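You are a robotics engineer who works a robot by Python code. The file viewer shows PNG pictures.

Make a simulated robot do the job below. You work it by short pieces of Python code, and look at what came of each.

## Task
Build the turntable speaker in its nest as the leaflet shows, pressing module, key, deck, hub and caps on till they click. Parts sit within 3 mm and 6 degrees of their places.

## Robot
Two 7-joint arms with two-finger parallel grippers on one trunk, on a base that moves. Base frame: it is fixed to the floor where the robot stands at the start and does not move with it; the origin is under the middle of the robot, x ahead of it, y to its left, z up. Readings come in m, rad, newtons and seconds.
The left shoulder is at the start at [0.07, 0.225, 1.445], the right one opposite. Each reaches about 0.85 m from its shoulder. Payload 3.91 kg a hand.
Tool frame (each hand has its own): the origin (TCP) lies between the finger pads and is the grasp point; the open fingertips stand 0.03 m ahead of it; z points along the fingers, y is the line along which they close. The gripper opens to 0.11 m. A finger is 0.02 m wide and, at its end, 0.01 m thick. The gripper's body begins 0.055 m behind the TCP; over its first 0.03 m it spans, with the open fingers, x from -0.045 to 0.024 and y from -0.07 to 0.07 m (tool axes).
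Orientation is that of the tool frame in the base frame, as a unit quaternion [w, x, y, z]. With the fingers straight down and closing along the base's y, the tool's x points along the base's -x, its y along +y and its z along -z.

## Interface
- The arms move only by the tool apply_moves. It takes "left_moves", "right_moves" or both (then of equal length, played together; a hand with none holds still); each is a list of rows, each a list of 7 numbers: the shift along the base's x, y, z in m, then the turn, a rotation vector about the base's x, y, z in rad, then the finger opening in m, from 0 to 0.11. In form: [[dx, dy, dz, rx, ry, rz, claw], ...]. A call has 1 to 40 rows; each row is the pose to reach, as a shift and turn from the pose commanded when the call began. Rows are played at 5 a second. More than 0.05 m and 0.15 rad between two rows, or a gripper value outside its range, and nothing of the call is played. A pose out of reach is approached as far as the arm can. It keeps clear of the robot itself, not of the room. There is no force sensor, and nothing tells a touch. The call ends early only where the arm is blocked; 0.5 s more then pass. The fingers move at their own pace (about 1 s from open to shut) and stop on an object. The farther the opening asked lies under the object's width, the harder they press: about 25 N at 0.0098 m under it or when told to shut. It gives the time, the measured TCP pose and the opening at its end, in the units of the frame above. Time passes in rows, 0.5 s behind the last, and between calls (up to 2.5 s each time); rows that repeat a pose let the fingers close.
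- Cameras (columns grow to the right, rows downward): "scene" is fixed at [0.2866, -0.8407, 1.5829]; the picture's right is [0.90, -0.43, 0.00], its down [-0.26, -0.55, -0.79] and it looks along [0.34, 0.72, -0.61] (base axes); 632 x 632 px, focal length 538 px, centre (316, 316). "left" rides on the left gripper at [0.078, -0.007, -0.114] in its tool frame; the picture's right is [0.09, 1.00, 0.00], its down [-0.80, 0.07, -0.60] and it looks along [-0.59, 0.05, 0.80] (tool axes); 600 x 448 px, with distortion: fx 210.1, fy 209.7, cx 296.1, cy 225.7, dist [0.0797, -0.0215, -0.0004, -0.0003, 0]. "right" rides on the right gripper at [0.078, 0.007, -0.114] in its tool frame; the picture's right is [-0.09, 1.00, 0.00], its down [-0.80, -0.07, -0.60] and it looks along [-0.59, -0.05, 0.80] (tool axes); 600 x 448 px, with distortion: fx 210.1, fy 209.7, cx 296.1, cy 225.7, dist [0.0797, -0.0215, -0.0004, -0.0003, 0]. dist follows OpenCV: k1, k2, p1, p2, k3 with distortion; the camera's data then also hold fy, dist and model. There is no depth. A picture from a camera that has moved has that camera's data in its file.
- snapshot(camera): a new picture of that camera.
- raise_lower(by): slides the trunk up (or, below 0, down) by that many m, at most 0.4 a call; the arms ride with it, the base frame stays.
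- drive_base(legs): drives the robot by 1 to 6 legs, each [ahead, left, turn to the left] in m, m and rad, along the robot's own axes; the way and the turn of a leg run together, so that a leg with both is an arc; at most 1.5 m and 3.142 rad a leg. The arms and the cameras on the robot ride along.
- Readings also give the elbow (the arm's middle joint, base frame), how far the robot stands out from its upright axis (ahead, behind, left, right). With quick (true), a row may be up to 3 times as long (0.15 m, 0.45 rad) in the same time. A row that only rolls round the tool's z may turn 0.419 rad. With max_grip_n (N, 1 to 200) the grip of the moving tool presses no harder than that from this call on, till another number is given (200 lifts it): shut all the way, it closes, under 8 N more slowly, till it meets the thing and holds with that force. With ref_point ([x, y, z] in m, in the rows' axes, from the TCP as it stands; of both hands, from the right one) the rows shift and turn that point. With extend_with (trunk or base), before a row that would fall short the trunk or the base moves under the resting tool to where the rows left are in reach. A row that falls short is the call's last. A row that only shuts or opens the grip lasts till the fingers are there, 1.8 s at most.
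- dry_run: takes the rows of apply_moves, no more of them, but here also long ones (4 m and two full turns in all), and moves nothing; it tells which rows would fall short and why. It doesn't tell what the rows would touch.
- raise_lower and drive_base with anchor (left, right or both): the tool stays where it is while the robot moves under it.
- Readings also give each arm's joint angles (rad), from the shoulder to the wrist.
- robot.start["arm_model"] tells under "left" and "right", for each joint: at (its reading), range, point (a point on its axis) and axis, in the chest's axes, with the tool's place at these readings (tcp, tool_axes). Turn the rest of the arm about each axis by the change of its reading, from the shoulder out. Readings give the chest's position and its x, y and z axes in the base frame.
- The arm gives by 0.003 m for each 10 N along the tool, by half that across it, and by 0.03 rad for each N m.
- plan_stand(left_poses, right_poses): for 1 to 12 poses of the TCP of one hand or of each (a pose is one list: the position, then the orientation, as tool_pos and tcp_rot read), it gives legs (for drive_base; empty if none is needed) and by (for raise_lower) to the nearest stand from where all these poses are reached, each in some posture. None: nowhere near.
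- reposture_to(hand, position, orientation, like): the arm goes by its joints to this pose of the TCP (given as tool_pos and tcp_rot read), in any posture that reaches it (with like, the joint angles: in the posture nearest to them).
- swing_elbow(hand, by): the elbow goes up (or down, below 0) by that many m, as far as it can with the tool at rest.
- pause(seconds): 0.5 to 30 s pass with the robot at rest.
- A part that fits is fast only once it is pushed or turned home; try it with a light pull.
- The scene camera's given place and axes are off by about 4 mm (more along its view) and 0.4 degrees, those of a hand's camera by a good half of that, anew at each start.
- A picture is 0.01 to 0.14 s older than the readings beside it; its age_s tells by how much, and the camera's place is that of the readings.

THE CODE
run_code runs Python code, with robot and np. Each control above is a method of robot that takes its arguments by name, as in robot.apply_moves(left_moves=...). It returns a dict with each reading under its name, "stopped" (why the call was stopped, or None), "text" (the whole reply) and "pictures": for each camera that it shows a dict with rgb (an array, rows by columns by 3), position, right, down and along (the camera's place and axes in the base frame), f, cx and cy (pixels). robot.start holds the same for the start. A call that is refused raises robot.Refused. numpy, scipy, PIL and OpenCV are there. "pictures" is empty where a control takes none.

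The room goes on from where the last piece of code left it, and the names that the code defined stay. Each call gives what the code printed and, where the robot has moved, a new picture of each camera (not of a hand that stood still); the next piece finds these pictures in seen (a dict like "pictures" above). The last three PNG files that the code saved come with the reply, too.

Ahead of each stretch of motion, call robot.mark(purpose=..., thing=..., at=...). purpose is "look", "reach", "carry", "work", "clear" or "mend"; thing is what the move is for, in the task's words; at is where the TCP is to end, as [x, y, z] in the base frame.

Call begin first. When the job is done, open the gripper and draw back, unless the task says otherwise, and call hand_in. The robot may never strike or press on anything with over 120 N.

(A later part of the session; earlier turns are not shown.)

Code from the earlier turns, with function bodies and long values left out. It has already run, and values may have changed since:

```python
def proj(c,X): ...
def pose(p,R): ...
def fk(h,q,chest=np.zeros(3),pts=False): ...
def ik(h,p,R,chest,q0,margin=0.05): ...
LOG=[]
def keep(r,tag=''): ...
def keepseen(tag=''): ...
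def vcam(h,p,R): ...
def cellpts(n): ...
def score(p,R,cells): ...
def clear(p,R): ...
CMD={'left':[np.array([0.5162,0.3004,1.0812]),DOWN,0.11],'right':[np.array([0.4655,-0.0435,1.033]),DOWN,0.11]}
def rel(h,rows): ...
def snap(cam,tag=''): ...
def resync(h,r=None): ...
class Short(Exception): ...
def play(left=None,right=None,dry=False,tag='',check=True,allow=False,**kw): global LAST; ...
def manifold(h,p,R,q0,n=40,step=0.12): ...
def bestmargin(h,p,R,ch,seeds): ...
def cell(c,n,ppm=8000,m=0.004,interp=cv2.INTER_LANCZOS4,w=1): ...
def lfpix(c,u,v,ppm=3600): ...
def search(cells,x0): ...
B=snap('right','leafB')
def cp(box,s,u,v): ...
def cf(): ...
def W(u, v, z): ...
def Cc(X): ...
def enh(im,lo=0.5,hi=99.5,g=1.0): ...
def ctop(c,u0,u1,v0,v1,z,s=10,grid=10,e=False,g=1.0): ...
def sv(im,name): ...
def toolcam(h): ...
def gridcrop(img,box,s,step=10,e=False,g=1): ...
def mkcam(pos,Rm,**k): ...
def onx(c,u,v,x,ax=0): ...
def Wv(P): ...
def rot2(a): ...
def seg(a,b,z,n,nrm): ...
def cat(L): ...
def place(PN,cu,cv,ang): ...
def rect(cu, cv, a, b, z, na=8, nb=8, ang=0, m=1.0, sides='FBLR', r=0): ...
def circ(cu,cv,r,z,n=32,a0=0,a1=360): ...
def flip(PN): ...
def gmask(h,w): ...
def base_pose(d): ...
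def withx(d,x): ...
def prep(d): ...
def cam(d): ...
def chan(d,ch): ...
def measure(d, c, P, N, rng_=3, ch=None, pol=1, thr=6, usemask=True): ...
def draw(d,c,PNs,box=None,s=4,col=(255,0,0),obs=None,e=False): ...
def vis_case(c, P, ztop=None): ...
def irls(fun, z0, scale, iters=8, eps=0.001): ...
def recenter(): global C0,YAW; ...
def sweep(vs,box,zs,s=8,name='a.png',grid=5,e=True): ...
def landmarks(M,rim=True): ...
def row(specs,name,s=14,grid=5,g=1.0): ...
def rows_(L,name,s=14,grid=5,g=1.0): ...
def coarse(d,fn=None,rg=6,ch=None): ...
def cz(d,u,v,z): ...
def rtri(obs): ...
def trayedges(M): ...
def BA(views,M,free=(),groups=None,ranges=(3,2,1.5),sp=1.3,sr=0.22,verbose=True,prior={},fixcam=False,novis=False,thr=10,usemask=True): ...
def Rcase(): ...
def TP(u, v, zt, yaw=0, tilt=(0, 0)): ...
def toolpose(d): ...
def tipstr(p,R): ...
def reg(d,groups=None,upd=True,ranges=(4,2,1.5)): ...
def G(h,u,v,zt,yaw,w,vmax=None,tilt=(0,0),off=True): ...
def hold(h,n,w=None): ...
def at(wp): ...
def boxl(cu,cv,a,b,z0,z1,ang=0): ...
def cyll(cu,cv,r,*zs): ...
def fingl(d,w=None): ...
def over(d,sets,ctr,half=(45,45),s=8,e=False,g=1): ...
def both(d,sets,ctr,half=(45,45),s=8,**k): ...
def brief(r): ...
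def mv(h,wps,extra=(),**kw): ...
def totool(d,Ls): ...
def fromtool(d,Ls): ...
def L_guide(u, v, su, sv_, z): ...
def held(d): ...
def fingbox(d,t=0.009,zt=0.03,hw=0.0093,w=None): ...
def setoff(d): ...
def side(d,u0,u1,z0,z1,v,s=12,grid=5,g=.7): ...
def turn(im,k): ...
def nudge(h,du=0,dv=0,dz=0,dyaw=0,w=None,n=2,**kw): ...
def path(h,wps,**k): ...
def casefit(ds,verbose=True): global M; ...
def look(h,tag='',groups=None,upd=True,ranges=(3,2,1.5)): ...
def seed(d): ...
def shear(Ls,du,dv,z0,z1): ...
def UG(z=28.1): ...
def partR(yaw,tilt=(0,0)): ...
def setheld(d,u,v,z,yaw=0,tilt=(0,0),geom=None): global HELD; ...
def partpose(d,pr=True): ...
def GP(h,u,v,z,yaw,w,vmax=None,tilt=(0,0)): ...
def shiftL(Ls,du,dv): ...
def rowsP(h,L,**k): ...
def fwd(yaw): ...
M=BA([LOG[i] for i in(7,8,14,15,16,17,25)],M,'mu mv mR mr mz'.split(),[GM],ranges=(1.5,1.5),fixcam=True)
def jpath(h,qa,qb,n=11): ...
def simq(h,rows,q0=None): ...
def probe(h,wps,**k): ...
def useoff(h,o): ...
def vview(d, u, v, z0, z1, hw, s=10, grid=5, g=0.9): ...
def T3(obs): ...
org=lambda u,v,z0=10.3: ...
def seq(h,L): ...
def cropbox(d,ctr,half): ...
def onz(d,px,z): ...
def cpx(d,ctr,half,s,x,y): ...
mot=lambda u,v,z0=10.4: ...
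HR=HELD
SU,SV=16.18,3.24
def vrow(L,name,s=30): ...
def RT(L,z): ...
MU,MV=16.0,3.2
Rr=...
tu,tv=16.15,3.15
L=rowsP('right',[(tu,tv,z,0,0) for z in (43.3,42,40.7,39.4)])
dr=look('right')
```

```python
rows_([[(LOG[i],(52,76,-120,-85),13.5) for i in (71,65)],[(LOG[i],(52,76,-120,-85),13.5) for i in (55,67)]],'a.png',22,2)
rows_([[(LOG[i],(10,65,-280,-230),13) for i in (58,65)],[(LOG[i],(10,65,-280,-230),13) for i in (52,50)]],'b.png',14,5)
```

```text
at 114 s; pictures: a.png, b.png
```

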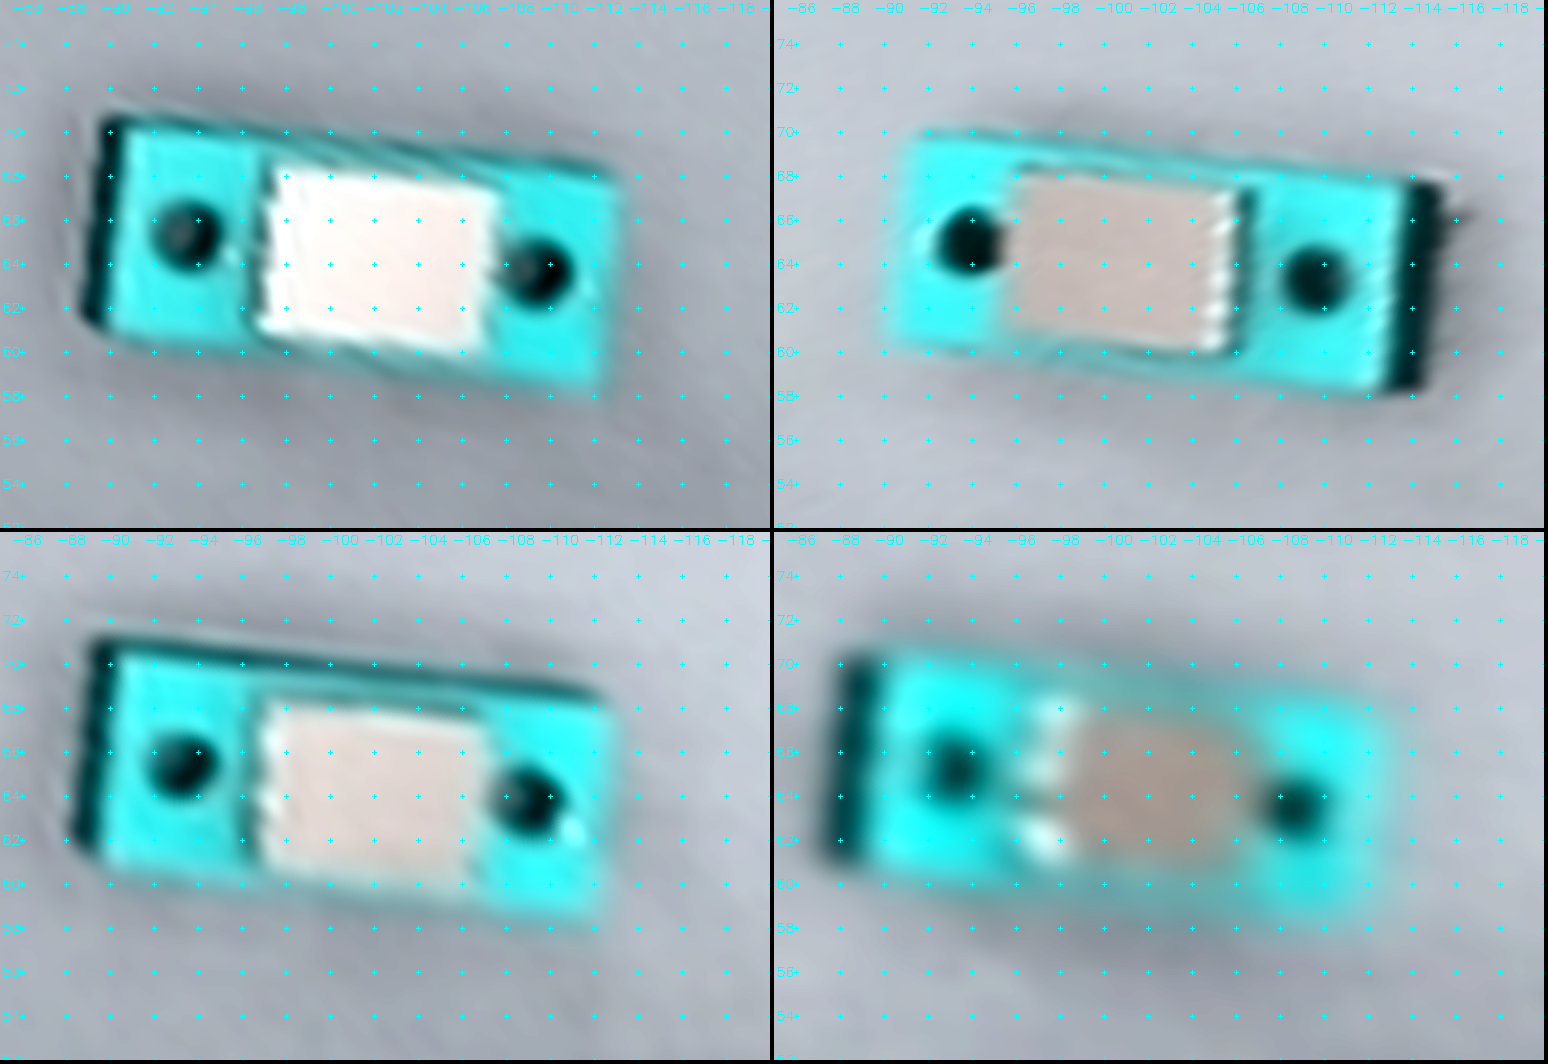

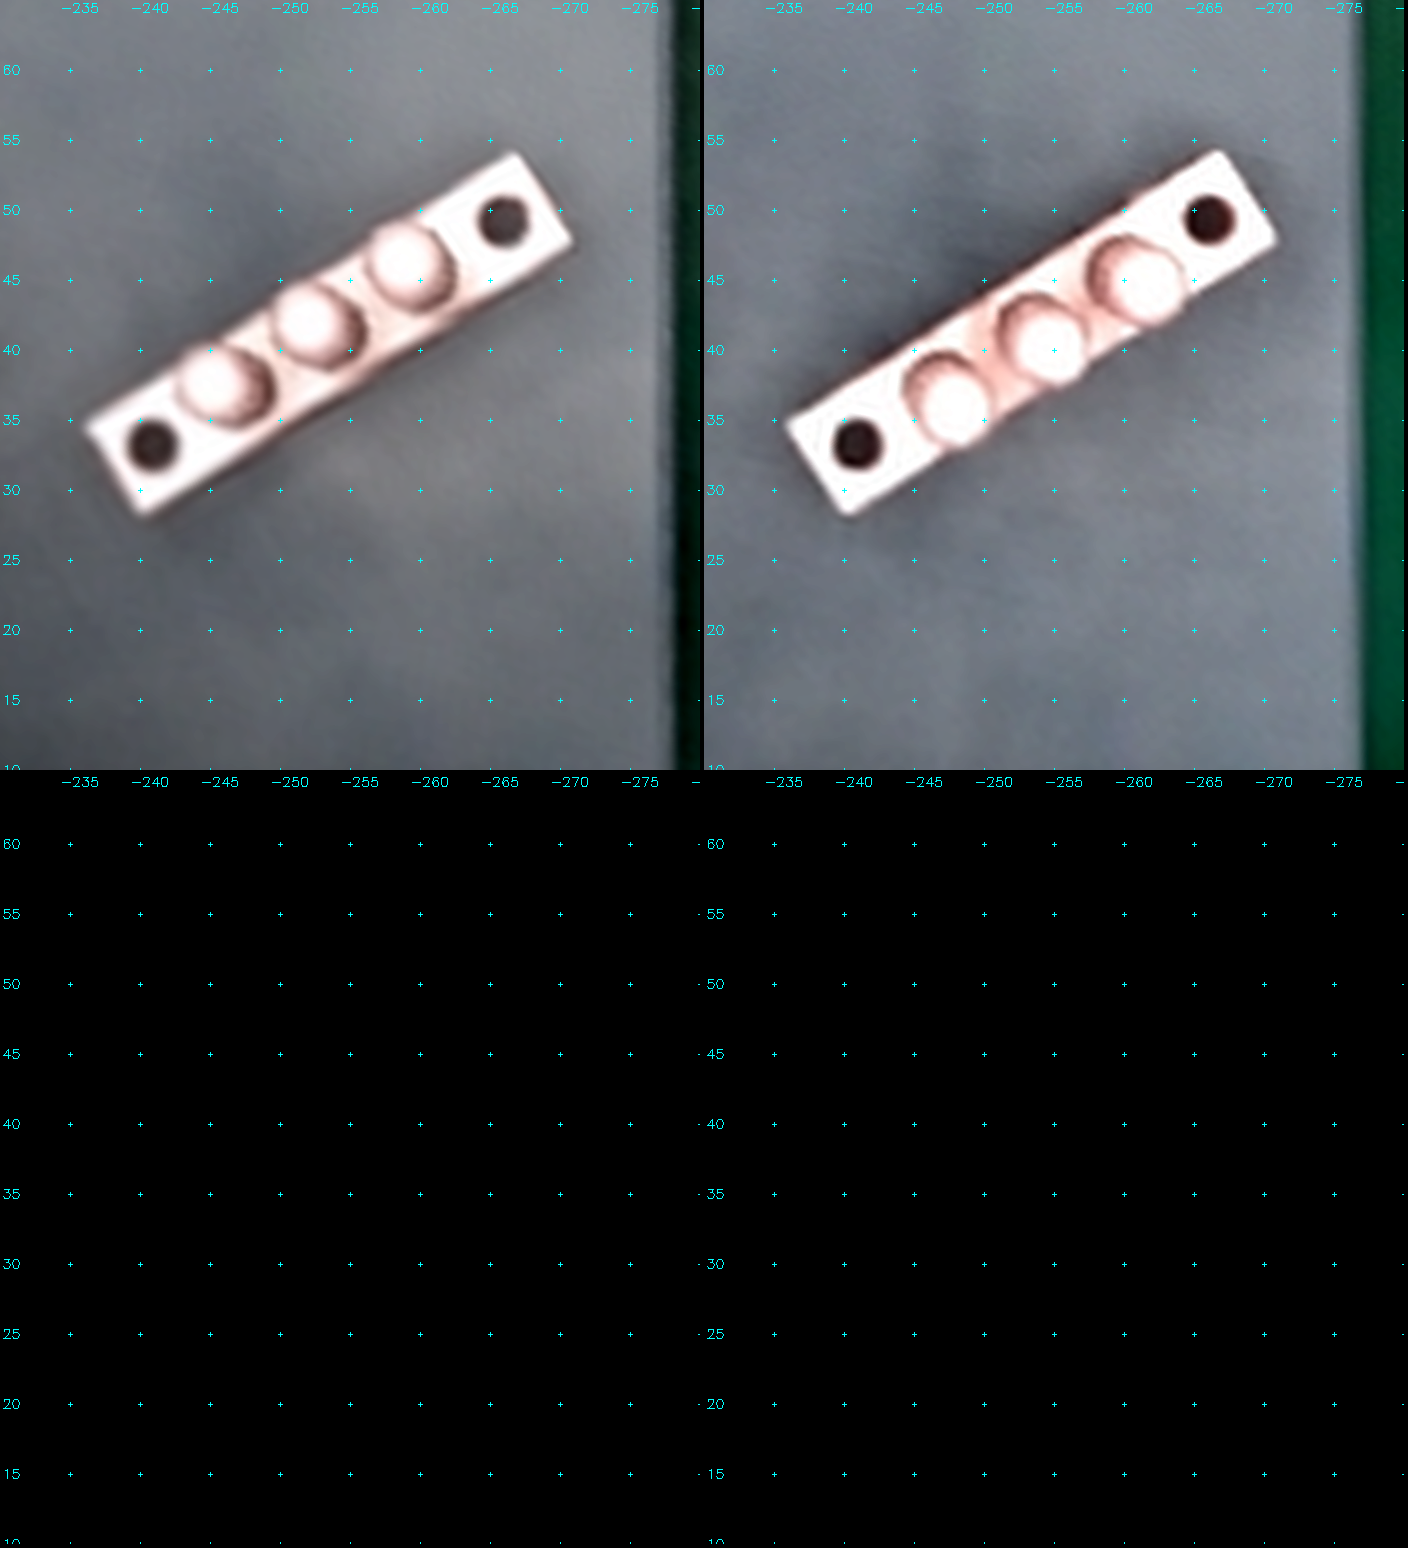

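```python
M.update(eu=64.3,ev=-101.4,ea=4.8,eb=11.15,ez=13.3,eang=-6.0,eh=7.95,er=1.6)
def holes2(cu,cv,h,r,z,ang,du=0,n=12):
    o=[];
    for s in(-1,1):
        c=np.array([du,s*h])@rot2(ang).T+[cu,cv];o.append(flip(circ(c[0],c[1],r,z,n=n)))
    return o
gmod=(lambda m:[rect(m['eu'],m['ev'],m['ea'],m['eb'],m['ez'],na=5,nb=8,ang=m['eang'])]+holes2(m['eu'],m['ev'],m['eh'],m['er'],m['ez'],m['eang']),(-0.5,1,0.5),1,'novis')
gmod2=(lambda m:[rect(m['eu'],m['ev'],m['ea'],m['eb'],m['ez'],na=5,nb=8,ang=m['eang'])],(-1,1,0),1,'novis')
gmodh=(lambda m:holes2(m['eu'],m['ev'],m['eh'],m['er'],m['ez'],m['eang']),(0,1,0),1,'novis')
m=BA([LOG[i] for i in (71,70,69,65,63,55,54,58,67)],M,['eu','ev','ea','eb','ez','eang','eh','er'],[gmod2,gmodh],ranges=(1.5,1.5),fixcam=True);M.update(m)
M.update(su=41.3,sv=-253.4,sa=3.85,sb=18,sz=13,sang=32,sh=15,sr=1.9)
gstr=(lambda m:[rect(m['su'],m['sv'],m['sa'],m['sb'],m['sz'],na=4,nb=12,ang=m['sang'])]+holes2(m['su'],m['sv'],m['sh'],m['sr'],m['sz'],m['sang']),(1,0,0),1,'novis')
m=BA([LOG[i] for i in (65,63,58,66,67)],M,['su','sv','sa','sb','sz','sang','sh','sr'],[gstr],ranges=(1.5,1.5),fixcam=True);M.update(m)
probe('right',[G('right',16,3,66,172,27),G('right',-27,3.5,66,180,27),G('right',-27,3.5,40,180,27)])
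probe('right',[G('right',16,3,66,172,27),G('right',-39,-11,66,90,27),G('right',-39,-11,40,90,27)])
print([ (j['range']) for j in robot.start['arm_model']['right']['joints']] if 'joints' in robot.start['arm_model']['right'] else robot.start['arm_model']['right'].keys())
```

```text
71 right  n 50 inl 42 med 0.14
70 right  n 50 inl 37 med 0.21
69 right  n 50 inl 40 med 0.19
65 right  n 50 inl 37 med 0.28
63 right  n 50 inl 40 med 0.22
55 right  n 49 inl 36 med 0.15
54 right  n 47 inl 36 med 0.23
58 right  n 50 inl 43 med 0.09
67 left  n 50 inl 36 med 0.20
eu=64.28(0.03) ev=-101.51(0.04) ea=5.03(0.04) eb=11.35(0.06) ez=13.00(0.05) eang=-6.19(0.23) eh=7.92(0.05) er=1.57(0.03)
65 right  n 56 inl 53 med 0.10
63 right  n 56 inl 54 med 0.14
58 right  n 56 inl 52 med 0.20
66 left  n 38 inl 27 med 0.20
67 left  n 35 inl 30 med 0.21
su=41.27(0.04) sv=-253.54(0.04) sa=3.79(0.04) sb=18.30(0.07) sz=12.79(0.11) sang=32.53(0.16) sh=14.91(0.06) sr=1.88(0.04)
ok [ 0.07 -0.09 -0.38  1.59 -0.42 -1.71 -2.45]
ok [ 0.04  0.01 -0.55  1.66  0.27 -1.71 -1.39]
dict_keys(['at', 'range', 'point', 'axis', 'slides', 'tcp', 'tool_axes'])
at 114 s; pictures: scene
```

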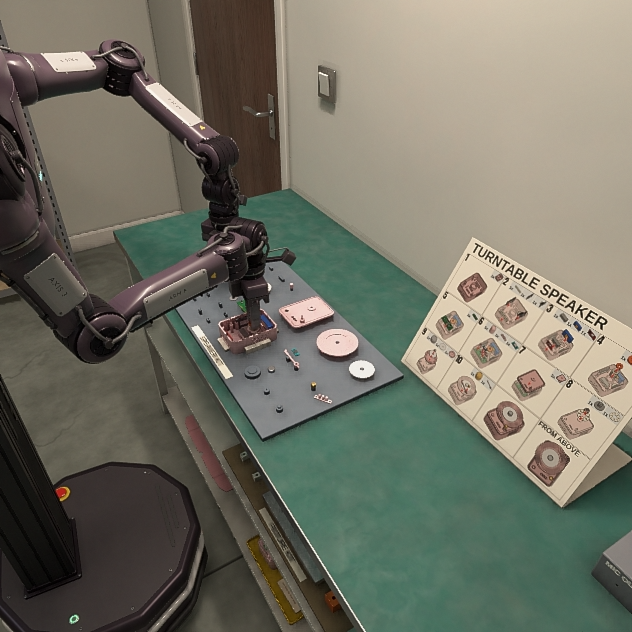

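```python
print(np.round(Cc(cam(LOG[65])['position']),1))
for d in LOG:
    if d['cam']=='scene' or d['i']<14: continue
    p=proj(cam(d),W(41.3,-253.5,14))[0]
    if 0<p[0]<600 and 0<p[1]<448 and d['mask'][int(p[1]),int(p[0])]==d['mask'][20,300]: print(d['i'],d['cam'],np.round(p),np.round(Cc(cam(d)['position'])),end=' | ')
def strip(u,v,ang,z0=10.3,hb=6):
    L=boxl(u,v,3.79,18.3,z0,z0+2.5,ang)
    for s in(-1,0,1):
        c=np.array([0,s*7.8])@rot2(ang).T+[u,v];L+=cyll(c[0],c[1],3,z0+2.5,z0+hb)
    return L
sv(np.vstack([both(LOG[i],[strip(41.27,-253.54,32.53)],(41.3,-253.5,13),h,s) for i,h,s in ((65,(40,32),10),(67,(25,15),16),(55,(25,15),16))]),'a.png')
sv(cell(B,6,16000),'b.png')
```

```text
[  58.6 -232.8  156.5]
16 right [252. 211.] [ -73. -218.  193.] | 19 right [251. 210.] [ -73. -218.  193.] | 21 right [252. 211.] [ -72. -219.  192.] | 24 right [251. 210.] [ -72. -219.  192.] | 27 left [ 44. 158.] [-48. -43. 208.] | 28 right [252. 210.] [ -73. -218.  193.] | 29 left [ 31. 166.] [-47. -48. 194.] | 30 right [252. 210.] [ -73. -219.  193.] | 31 left [ 31. 167.] [-47. -48. 194.] | 35 right [252. 210.] [ -73. -218.  193.] | 49 left [597. 345.] [152. 288. 175.] | 53 right [585. 131.] [116.  -6. 222.] | 58 right [253.  90.] [  27. -278.  168.] | 63 right [337.  89.] [  57. -232.  165.] | 65 right [339.  91.] [  59. -233.  157.] | 66 left [482. 273.] [ 79.  48. 194.] | 67 left [491. 282.] [ 78.  47. 180.] | 68 left [507. 326.] [108. 243. 212.] |
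at 114 s; pictures: a.png, b.png
```

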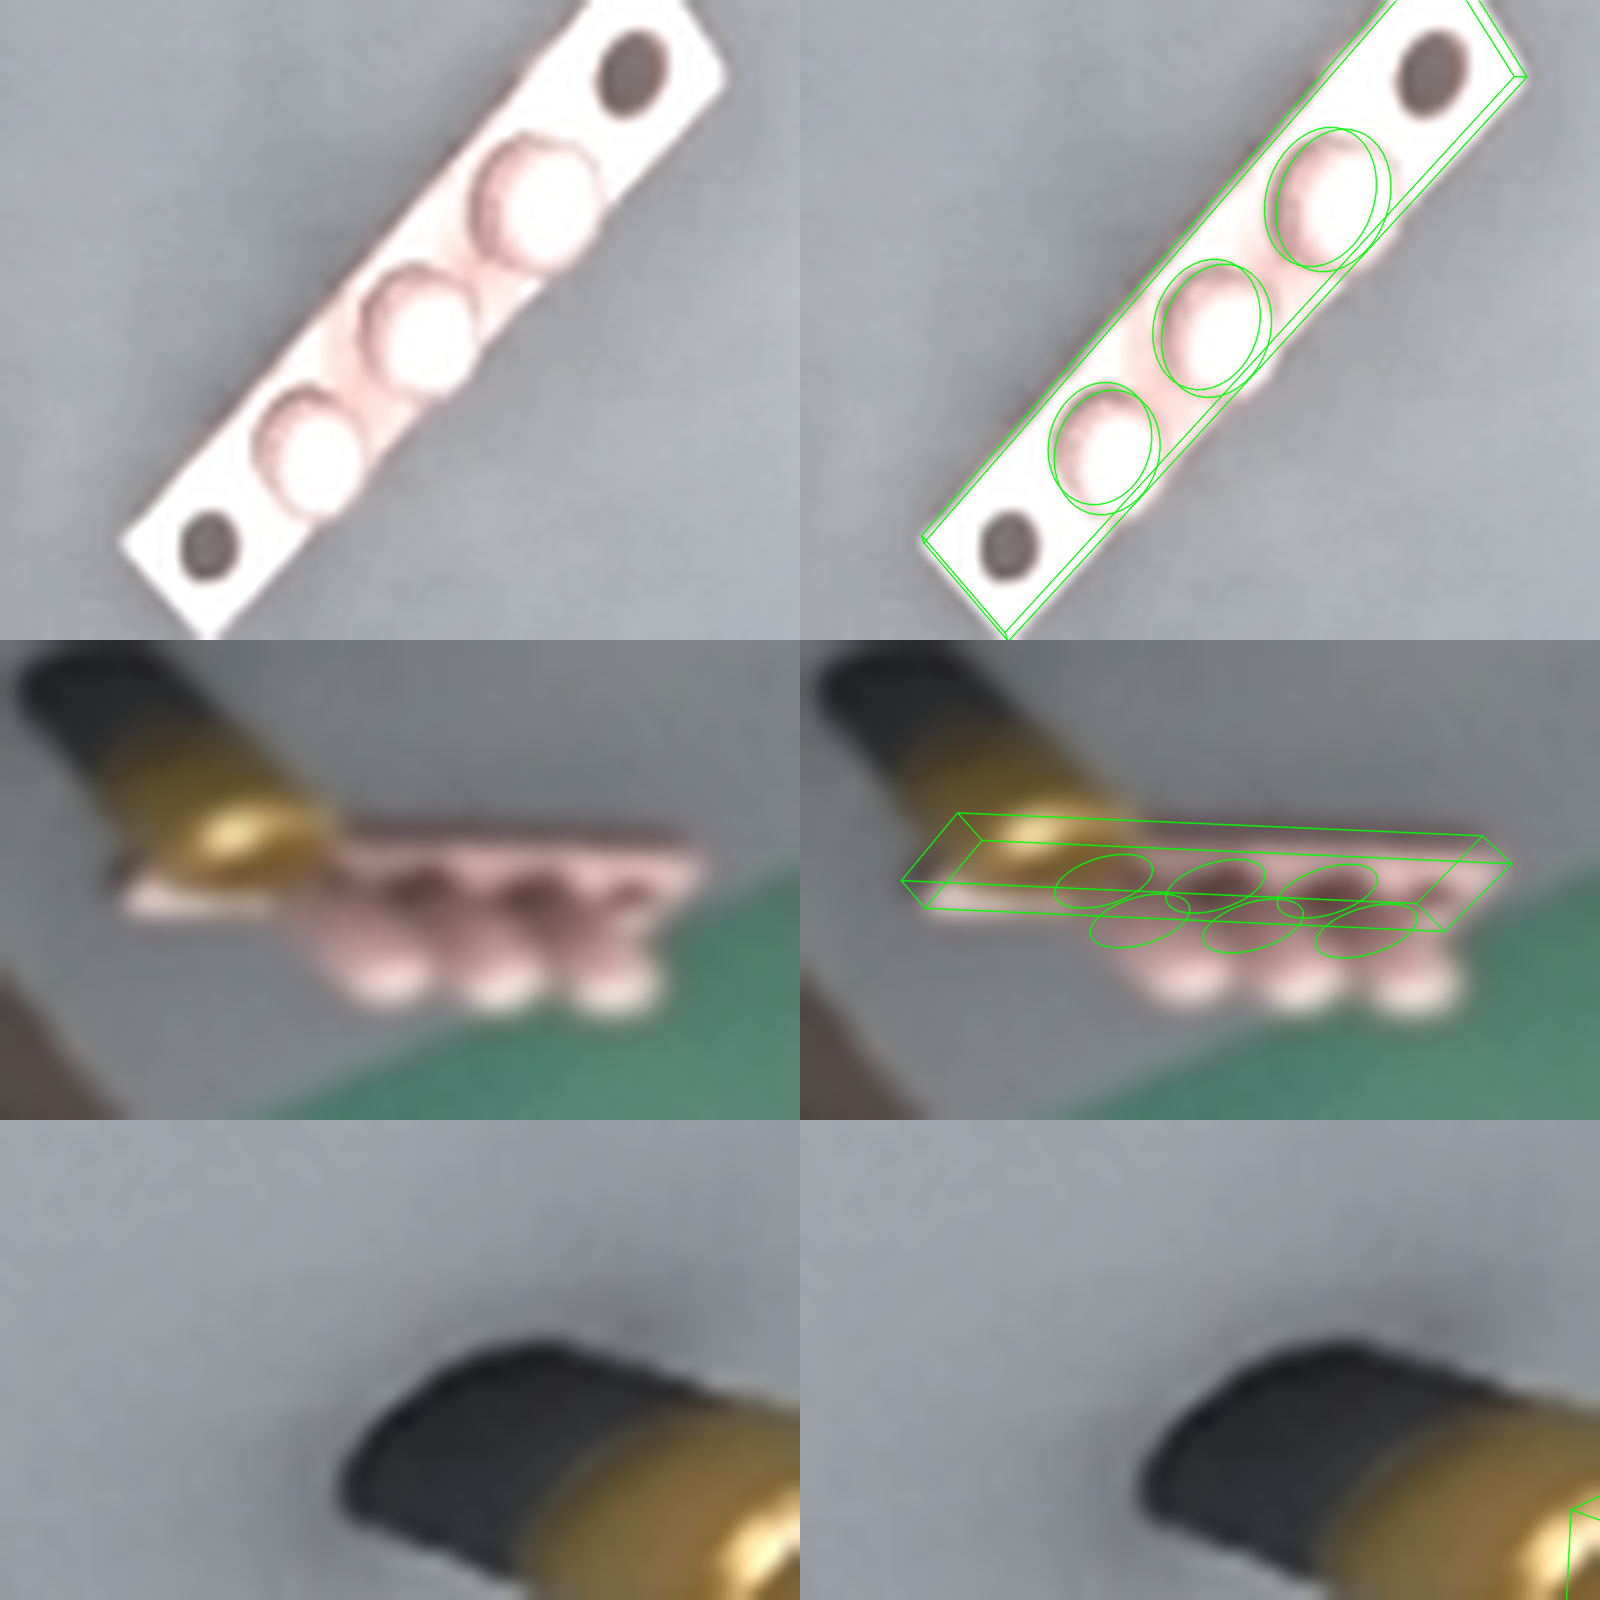

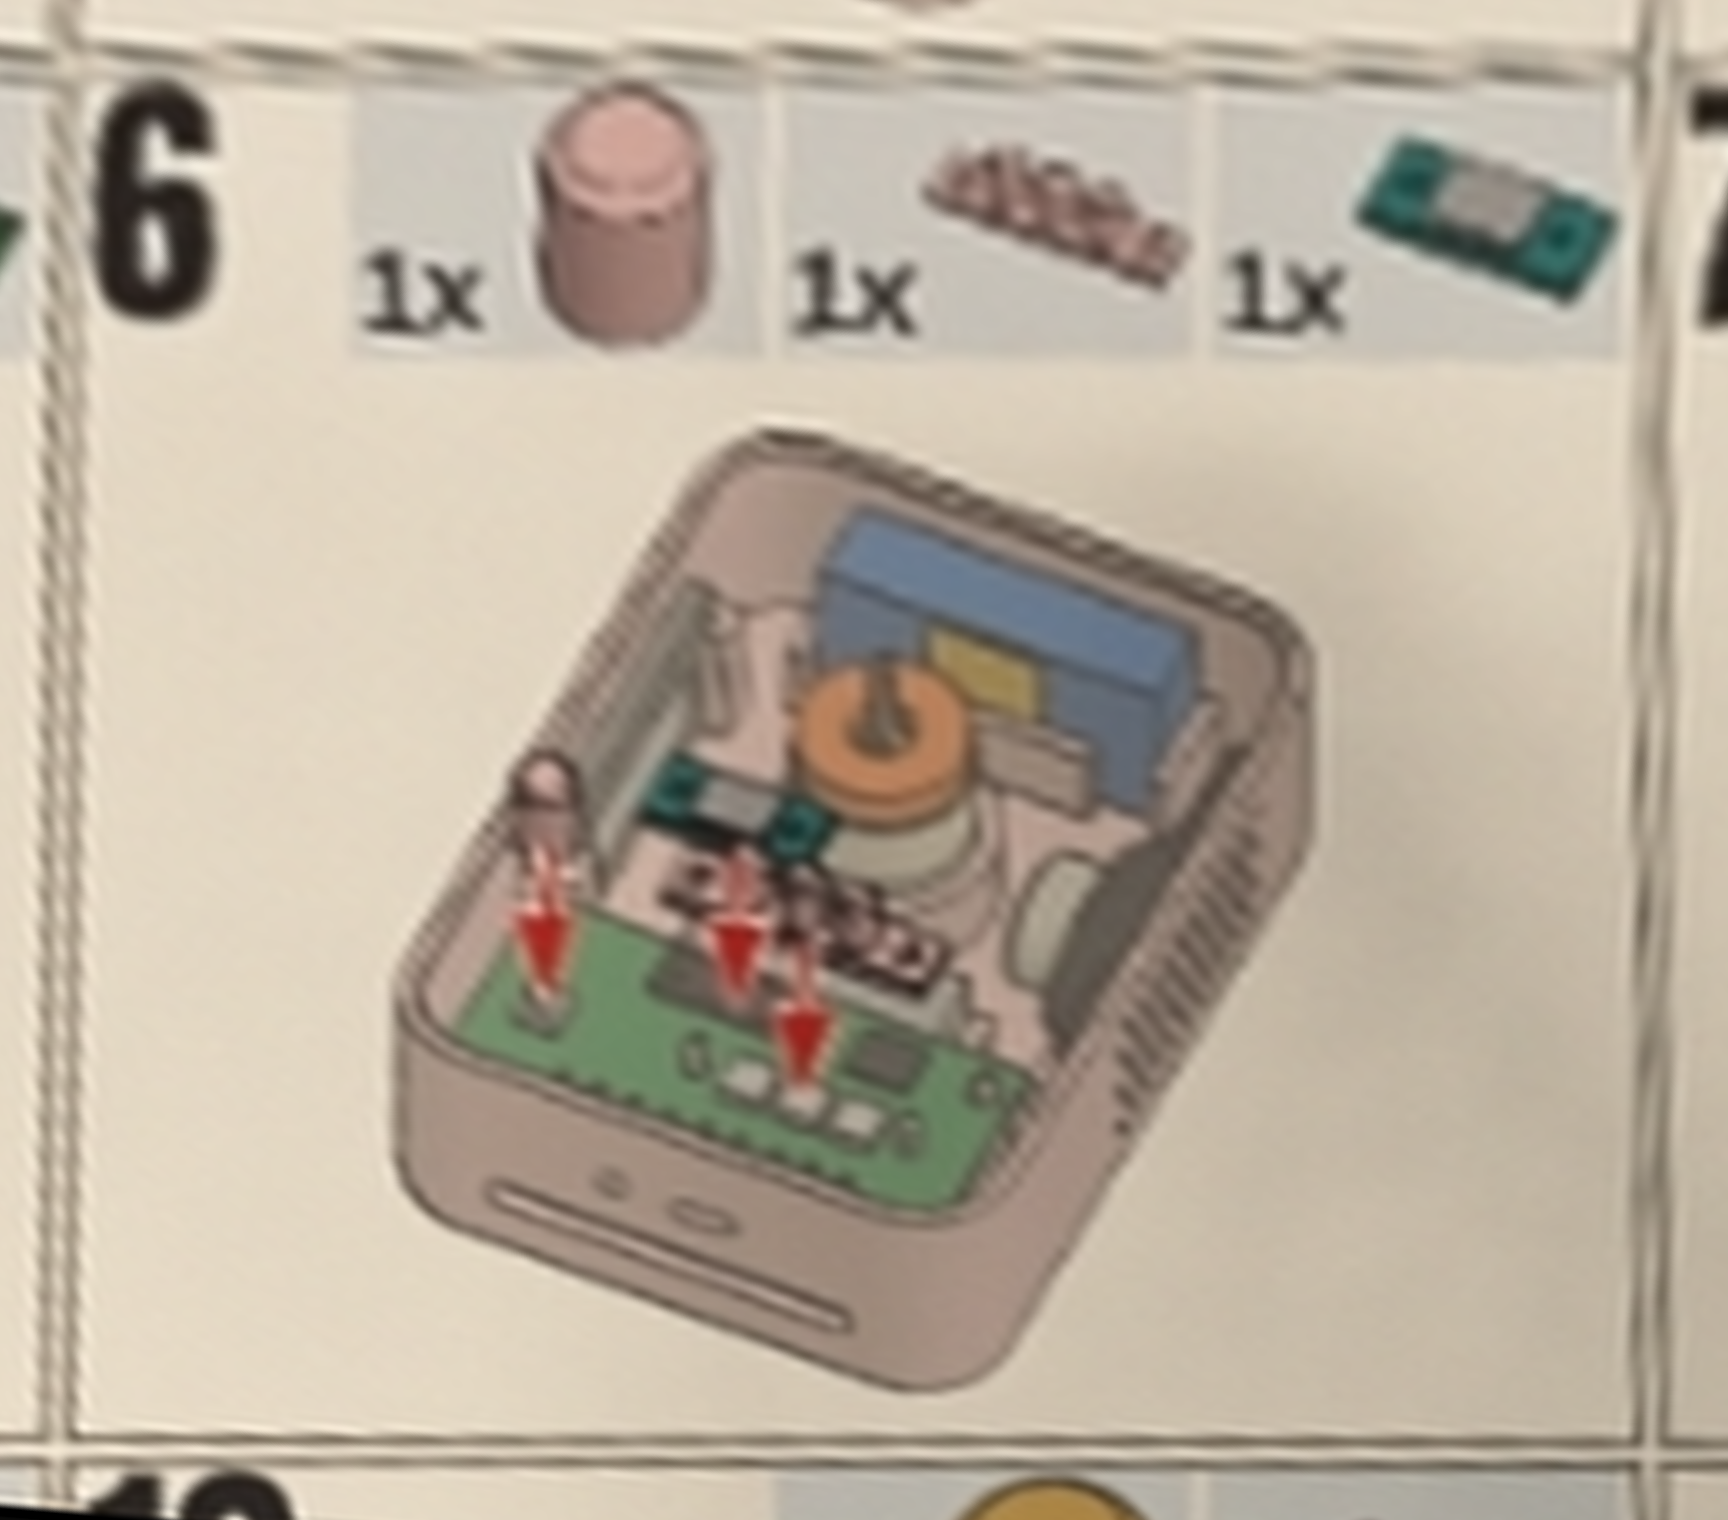

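```python
def release(h,w,thing):
    p,R,_=CMD[h];robot.mark(purpose='clear',thing=thing,at=at([p]));return play(**{h:[[p,R,w/1000]]})
release('right',26.5,'orange ring')
useoff('right',[0.7,0,-2.0]);useoff('left',[-0.5,-3.2,-2.0])
wr=[G('right',16.2,2.9,74,172,26.5,22),G('right',22,-50,76,162,24),G('right',40,-245,52,123.5,14),G('right',41.27,-253.54,40,122.5,14,25),G('right',41.27,-253.54,30,122.5,14,12)]
Rr=path('right',wr,blend=0.4)+seq('right',[(41.27,-253.54,z,122.5,14) for z in (27.5,25.8)])
PU,PV,PY=47.5,94.9,-147.6
L=hold('left',6)+path('left',[G('left',PU,PV+12,52,PY,22,35),G('left',PU,PV,42,PY,22,20),G('left',PU,PV,33,PY,22,10)],blend=0.4)+seq('left',[(PU,PV,z,PY,22) for z in (30.5,28.8)])
for i in range(max(len(L),len(Rr))): print(tipstr(*L[min(i,len(L)-1)][:2])[:32],'|',tipstr(*Rr[min(i,len(Rr)-1)][:2])[:36])
robot.mark(purpose='reach',thing='green board (left hand), button strip (right hand)',at=at(L[-1]))
play(left=L,right=Rr)
dl=look('left');dr=look('right')
def pcbw(u,v,ang,z=18.74):
    R2=rot2(ang);P=lambda a,b:np.array([a,b])@R2.T+[u,v]
    L=boxl(u,v,14.25,34.7,z-1.8,z,ang)
    for a,b,r,z0,z1 in ((-3.55,4.0,1.3,0,7),(-3.4,-26.0,1.3,0,7),(8.35,11.8,1.1,2,6.7),(8.35,-4.1,1.1,2,6.7),(-3.55,26.1,1.4,2.2,5.6)):
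        L+=cyll(*P(a,b),r,z+z0,z+z1)
    for s in(-1,1): L+=cyll(*P(8.75,30.8*s),2.3,z)
    return L
def strip(u,v,ang,z0=10.3,hb=11):
    L=boxl(u,v,3.79,18.3,z0,z0+2.5,ang)
    for s in(-1,0,1):
        c=np.array([0,s*7.8])@rot2(ang).T+[u,v];L+=cyll(c[0],c[1],2.7,z0+2.5,z0+hb)
    for s in(-1,1):
        c=np.array([0,s*14.91])@rot2(ang).T+[u,v];L+=cyll(c[0],c[1],1.88,z0+2.5)
    return L
sv(np.vstack([both(dl,[pcbw(41.56,92.62,0),fingl(dl)],(45,94,22),(50,40),8,e=True,g=0.8),both(dr,[strip(41.27,-253.54,32.53),fingl(dr)],(41.3,-253.5,18),(50,35),8)]),'a.png')
```

```text
1 rows t=115.0 stopped=None
 left err mm [ 1.2 -3.3 -0.9] deg [ 0.3 -0.  -0.1] w 23.1 q [ 1.52  0.55 -2.1   1.56 -1.01 -0.04  0.1 ]
 right err mm [ 2.3 -1.3 -0.2] deg [-0.4 -0.2 -0.5] w 26.5 q [ 0.2  -0.12 -0.37  1.44 -0.34 -1.68 -2.37]
tip [ 46.8  198.04  67.31] yaw - | tip [15.61  3.19 52.81] yaw 172.28 t
tip [ 46.8  198.04  67.31] yaw - | tip [15.97 -1.13 71.07] yaw 171.65 t
tip [ 46.8  198.04  67.31] yaw - | tip [ 19.09 -29.99  77.07] yaw 166.2
tip [ 46.8  198.04  67.31] yaw - | tip [ 22.85 -66.94  75.75] yaw 159.1
tip [ 46.8  198.04  67.31] yaw - | tip [  26.21 -103.2    71.45] yaw 15
tip [ 46.8  198.04  67.31] yaw - | tip [  29.55 -139.42   66.99] yaw 14
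tip [ 46.98 184.77  65.3 ] yaw - | tip [  32.83 -174.88   62.63] yaw 13
tip [ 47.38 155.87  60.93] yaw - | tip [  36.17 -211.06   58.15] yaw 13
tip [ 47.79 125.33  55.99] yaw - | tip [  39.22 -242.59   50.85] yaw 12
tip [ 47.99 104.31  48.11] yaw - | tip [  40.51 -253.11   37.46] yaw 12
tip [48.   98.31 38.76] yaw -147 | tip [  40.57 -253.54   32.  ] yaw 12
tip [48.  98.1 35. ] yaw -147.30 | tip [  40.57 -253.54   29.5 ] yaw 12
tip [48.  98.1 32.5] yaw -147.30 | tip [  40.57 -253.54   27.8 ] yaw 12
tip [48.  98.1 30.8] yaw -147.30 | tip [  40.57 -253.54   27.8 ] yaw 12
14 rows t=118.9 stopped=None
 left err mm [-1.5 -5.3 -0.9] deg [0.2 0.  0.1] w 23.1 q [ 1.4   0.24 -2.06  1.29 -1.01 -0.02  0.19]
 right err mm [ 1.4  0.1 -0.2] deg [-0.4  0.2 -0.2] w 14.0 q [ 0.24  0.03  0.15  1.38 -0.18 -1.63 -2.21]
72 left [-1.32 -0.15 -2.64  0.13  0.13 -0.02] n 230 inl 209 med 0.14
  true tip [46.11 94.9  28.  ] yaw -147.42 tilt(u,v) 0.06 0.09 sd [0.15 0.1  0.09]
  cmd  tip [48.  98.1 30.8] yaw -147.30 tilt(u,v) -0.43 -0.06 w 23.1
73 right [-0.33  1.13 -1.96  0.24 -0.09 -0.06] n 180 inl 145 med 0.16
  true tip [  41.63 -251.83   25.15] yaw 122.65 tilt(u,v) 0.01 0.62 sd [0.32 0.15 0.26]
  cmd  tip [  40.57 -253.54   27.8 ] yaw 122.96 tilt(u,v) 0.18 0.41 w 14.0
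at 119 s; pictures: scene, right, left, a.png
```

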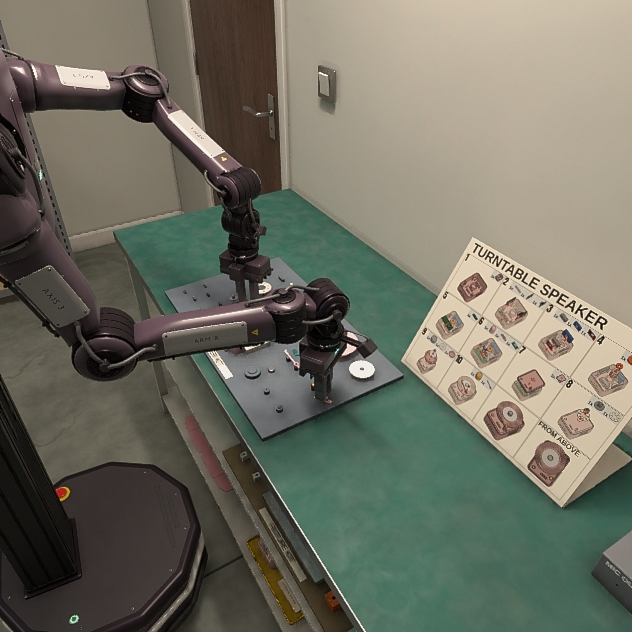

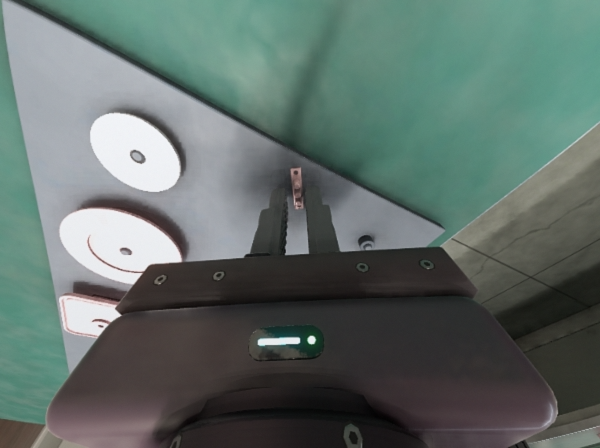

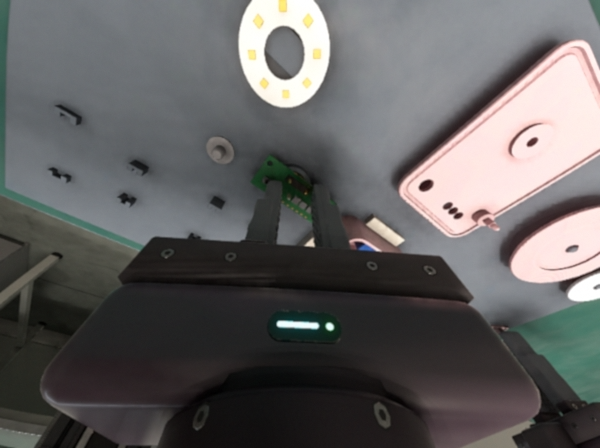

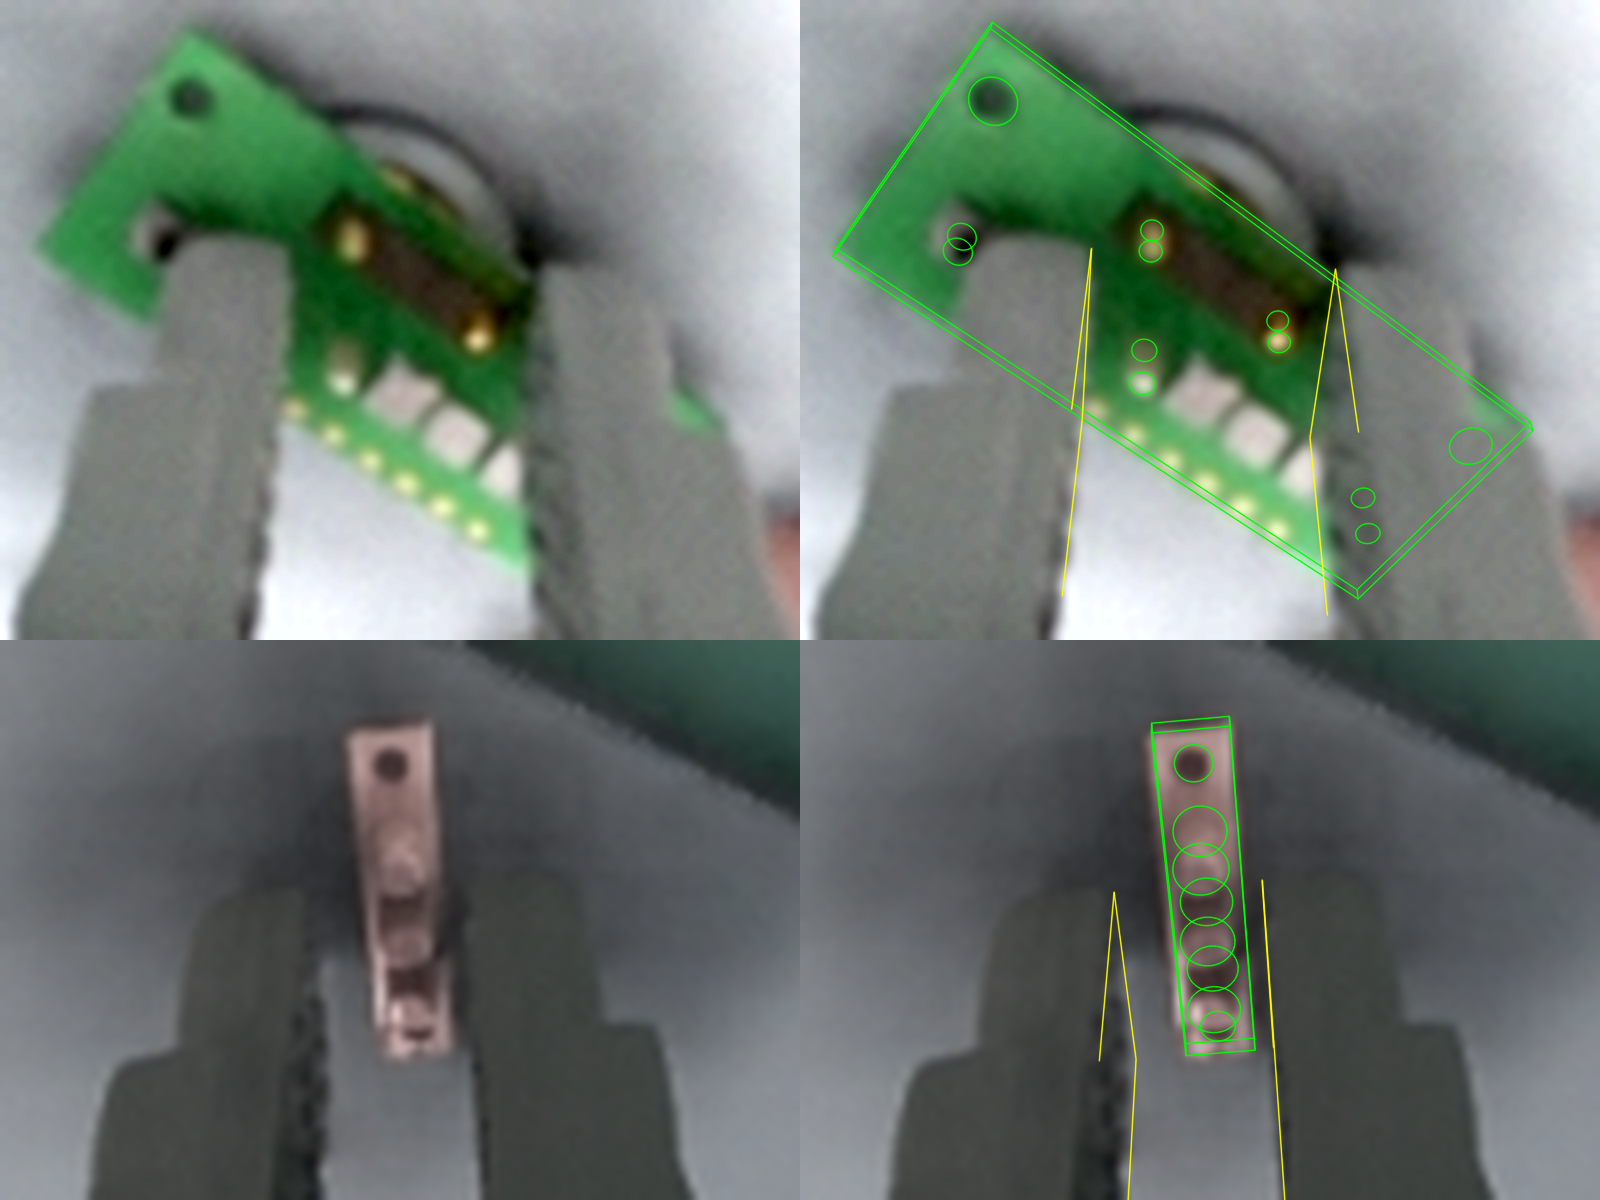

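```python
M.update(qu=38.0,qv=81.6,qa=3,qz=21.5,qs=7.8,cu=49.9,cv=96.4,ca=2.9,cb=11,cz=21.5)
gt=(lambda m:[rect(m['qu'],m['qv']+s*m['qs'],m['qa'],m['qa'],m['qz'],na=4,nb=4,m=0.8) for s in(-1,0,1)],(1,0,1),1,'novis')
m=BA([LOG[i] for i in (61,47,67,55,45,71)],M,['qu','qv','qa','qz','qs'],[gt],ranges=(1.5,1.2),fixcam=True);M.update(m)
rows_([[(LOG[i],(30,58,60,125),21.6)] for i in (61,47,55)],'a.png',18,2)
```

```text
61 left  n 48 inl 48 med 0.11
47 left  n 48 inl 41 med 0.24
67 left  n 48 inl 48 med 0.06
55 right  n 48 inl 46 med 0.07
45 left  n 48 inl 48 med 0.11
71 right  n 48 inl 48 med 0.08
qu=38.08(0.03) qv=81.57(0.04) qa=2.80(0.02) qz=21.59(0.10) qs=7.64(0.04)
at 119 s; pictures: a.png
```

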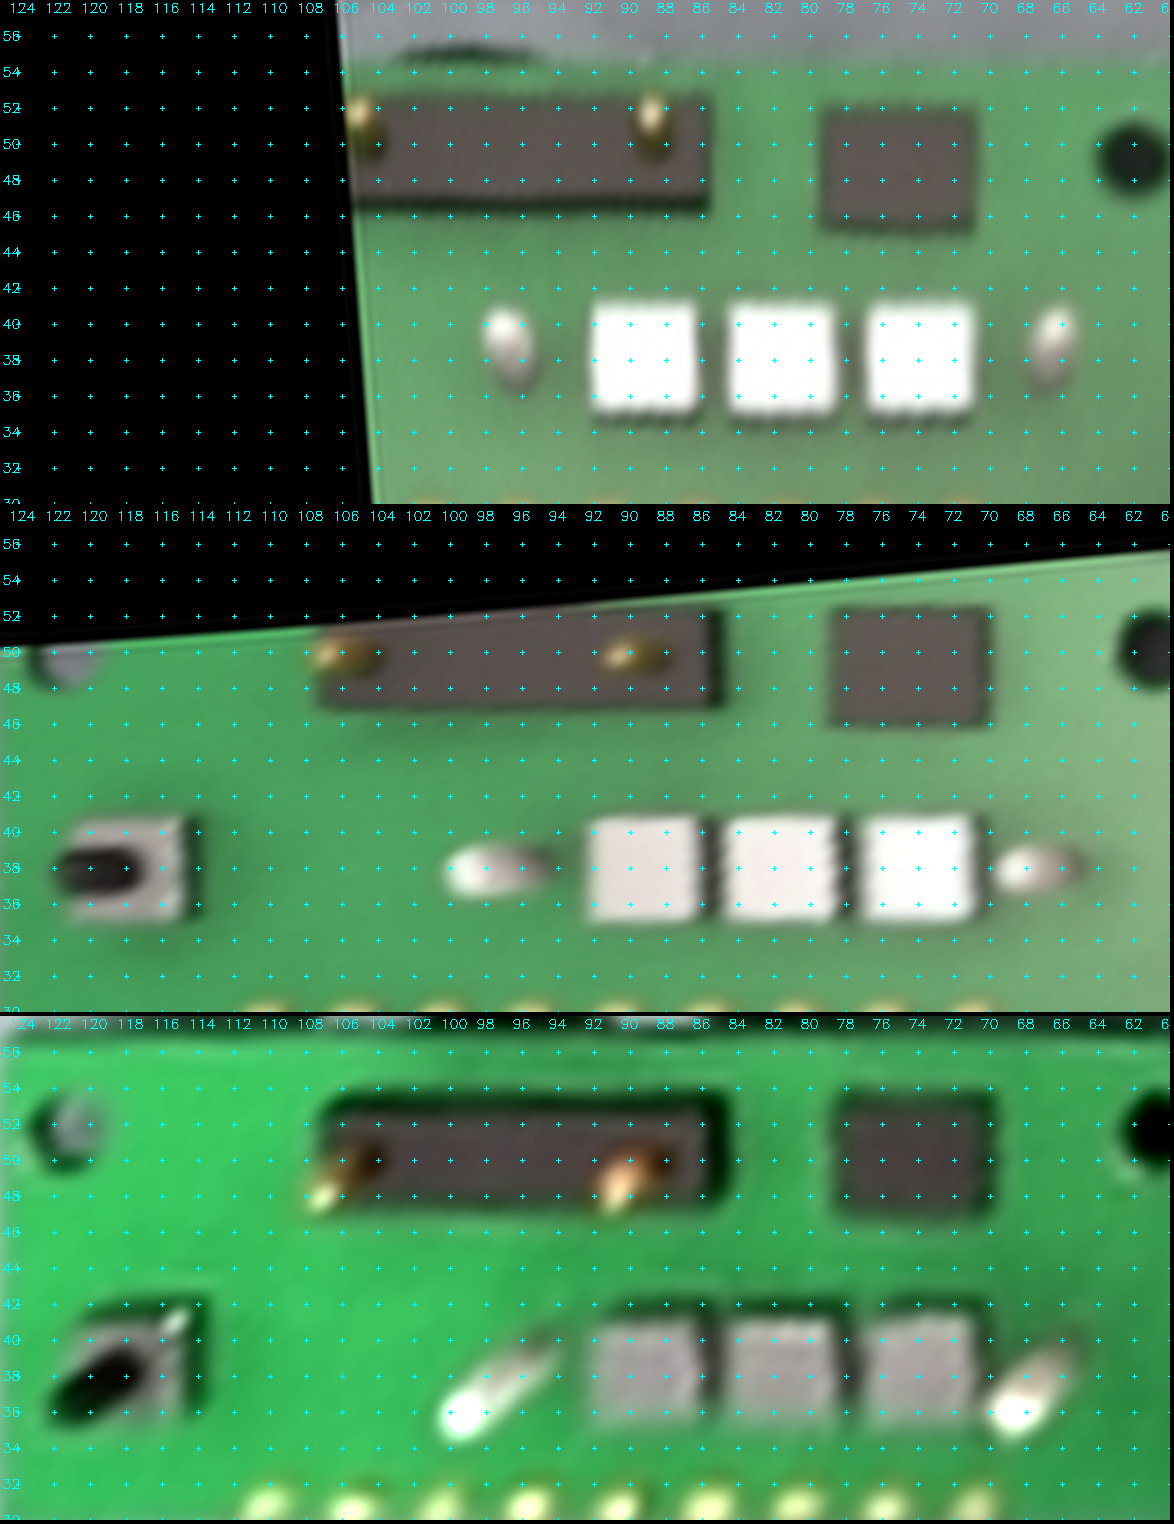

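```python
L=seq('left',[(PU,PV,z,PY,w) for z,w in ((26.2,19.8),(24.6,19.8),(23.2,19.8),(21.85,19.8),(21.85,0))])
Rr=seq('right',[(41.27,-253.54,z,122.5,w) for z,w in ((21,14),(18.5,10.5),(17,10.5),(15.7,10.5),(15.7,0))])
robot.mark(purpose='reach',thing='green board and button strip',at=at(L[-1]))
play(left=L[:-1],right=Rr[:-1])
dl=look('left');dr=look('right')
sv(np.vstack([both(dl,[pcbw(41.56,92.62,0),fingl(dl)],(45,94,22),(50,40),8,e=True,g=0.8),both(dr,[strip(41.27,-253.54,32.53),fingl(dr)],(41.3,-253.5,18),(50,35),8)]),'a.png')
```

```text
4 rows t=120.0 stopped=None
 left err mm [ 0.4 -2.4 -0. ] deg [0.3 0.3 0.3] w 19.7 q [ 1.39  0.22 -2.07  1.26 -1.   -0.01  0.18]
 right err mm [ 1.8 -1.4  1. ] deg [ 0.   0.4 -0.1] w 10.0 q [ 0.24  0.03  0.16  1.36 -0.19 -1.6  -2.21]
74 left [ 0.16 -1.27 -2.08  0.13  0.17 -0.03] n 205 inl 180 med 0.17
  true tip [48.97 94.9  22.22] yaw -147.39 tilt(u,v) 0.12 0.19 sd [0.17 0.1  0.12]
  cmd  tip [49.39 98.1  24.65] yaw -147.49 tilt(u,v) -0.49 -0.15 w 19.7
75 right [-0.4   1.56 -1.4   0.2  -0.18 -0.09] n 178 inl 147 med 0.16
  true tip [  40.75 -253.99   16.82] yaw 122.66 tilt(u,v) 0.24 0.04 sd [0.34 0.15 0.31]
  cmd  tip [  40.21 -255.25   18.35] yaw 122.81 tilt(u,v) 0.18 -0.21 w 10.0
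at 120 s; pictures: scene, right, left, a.png
```

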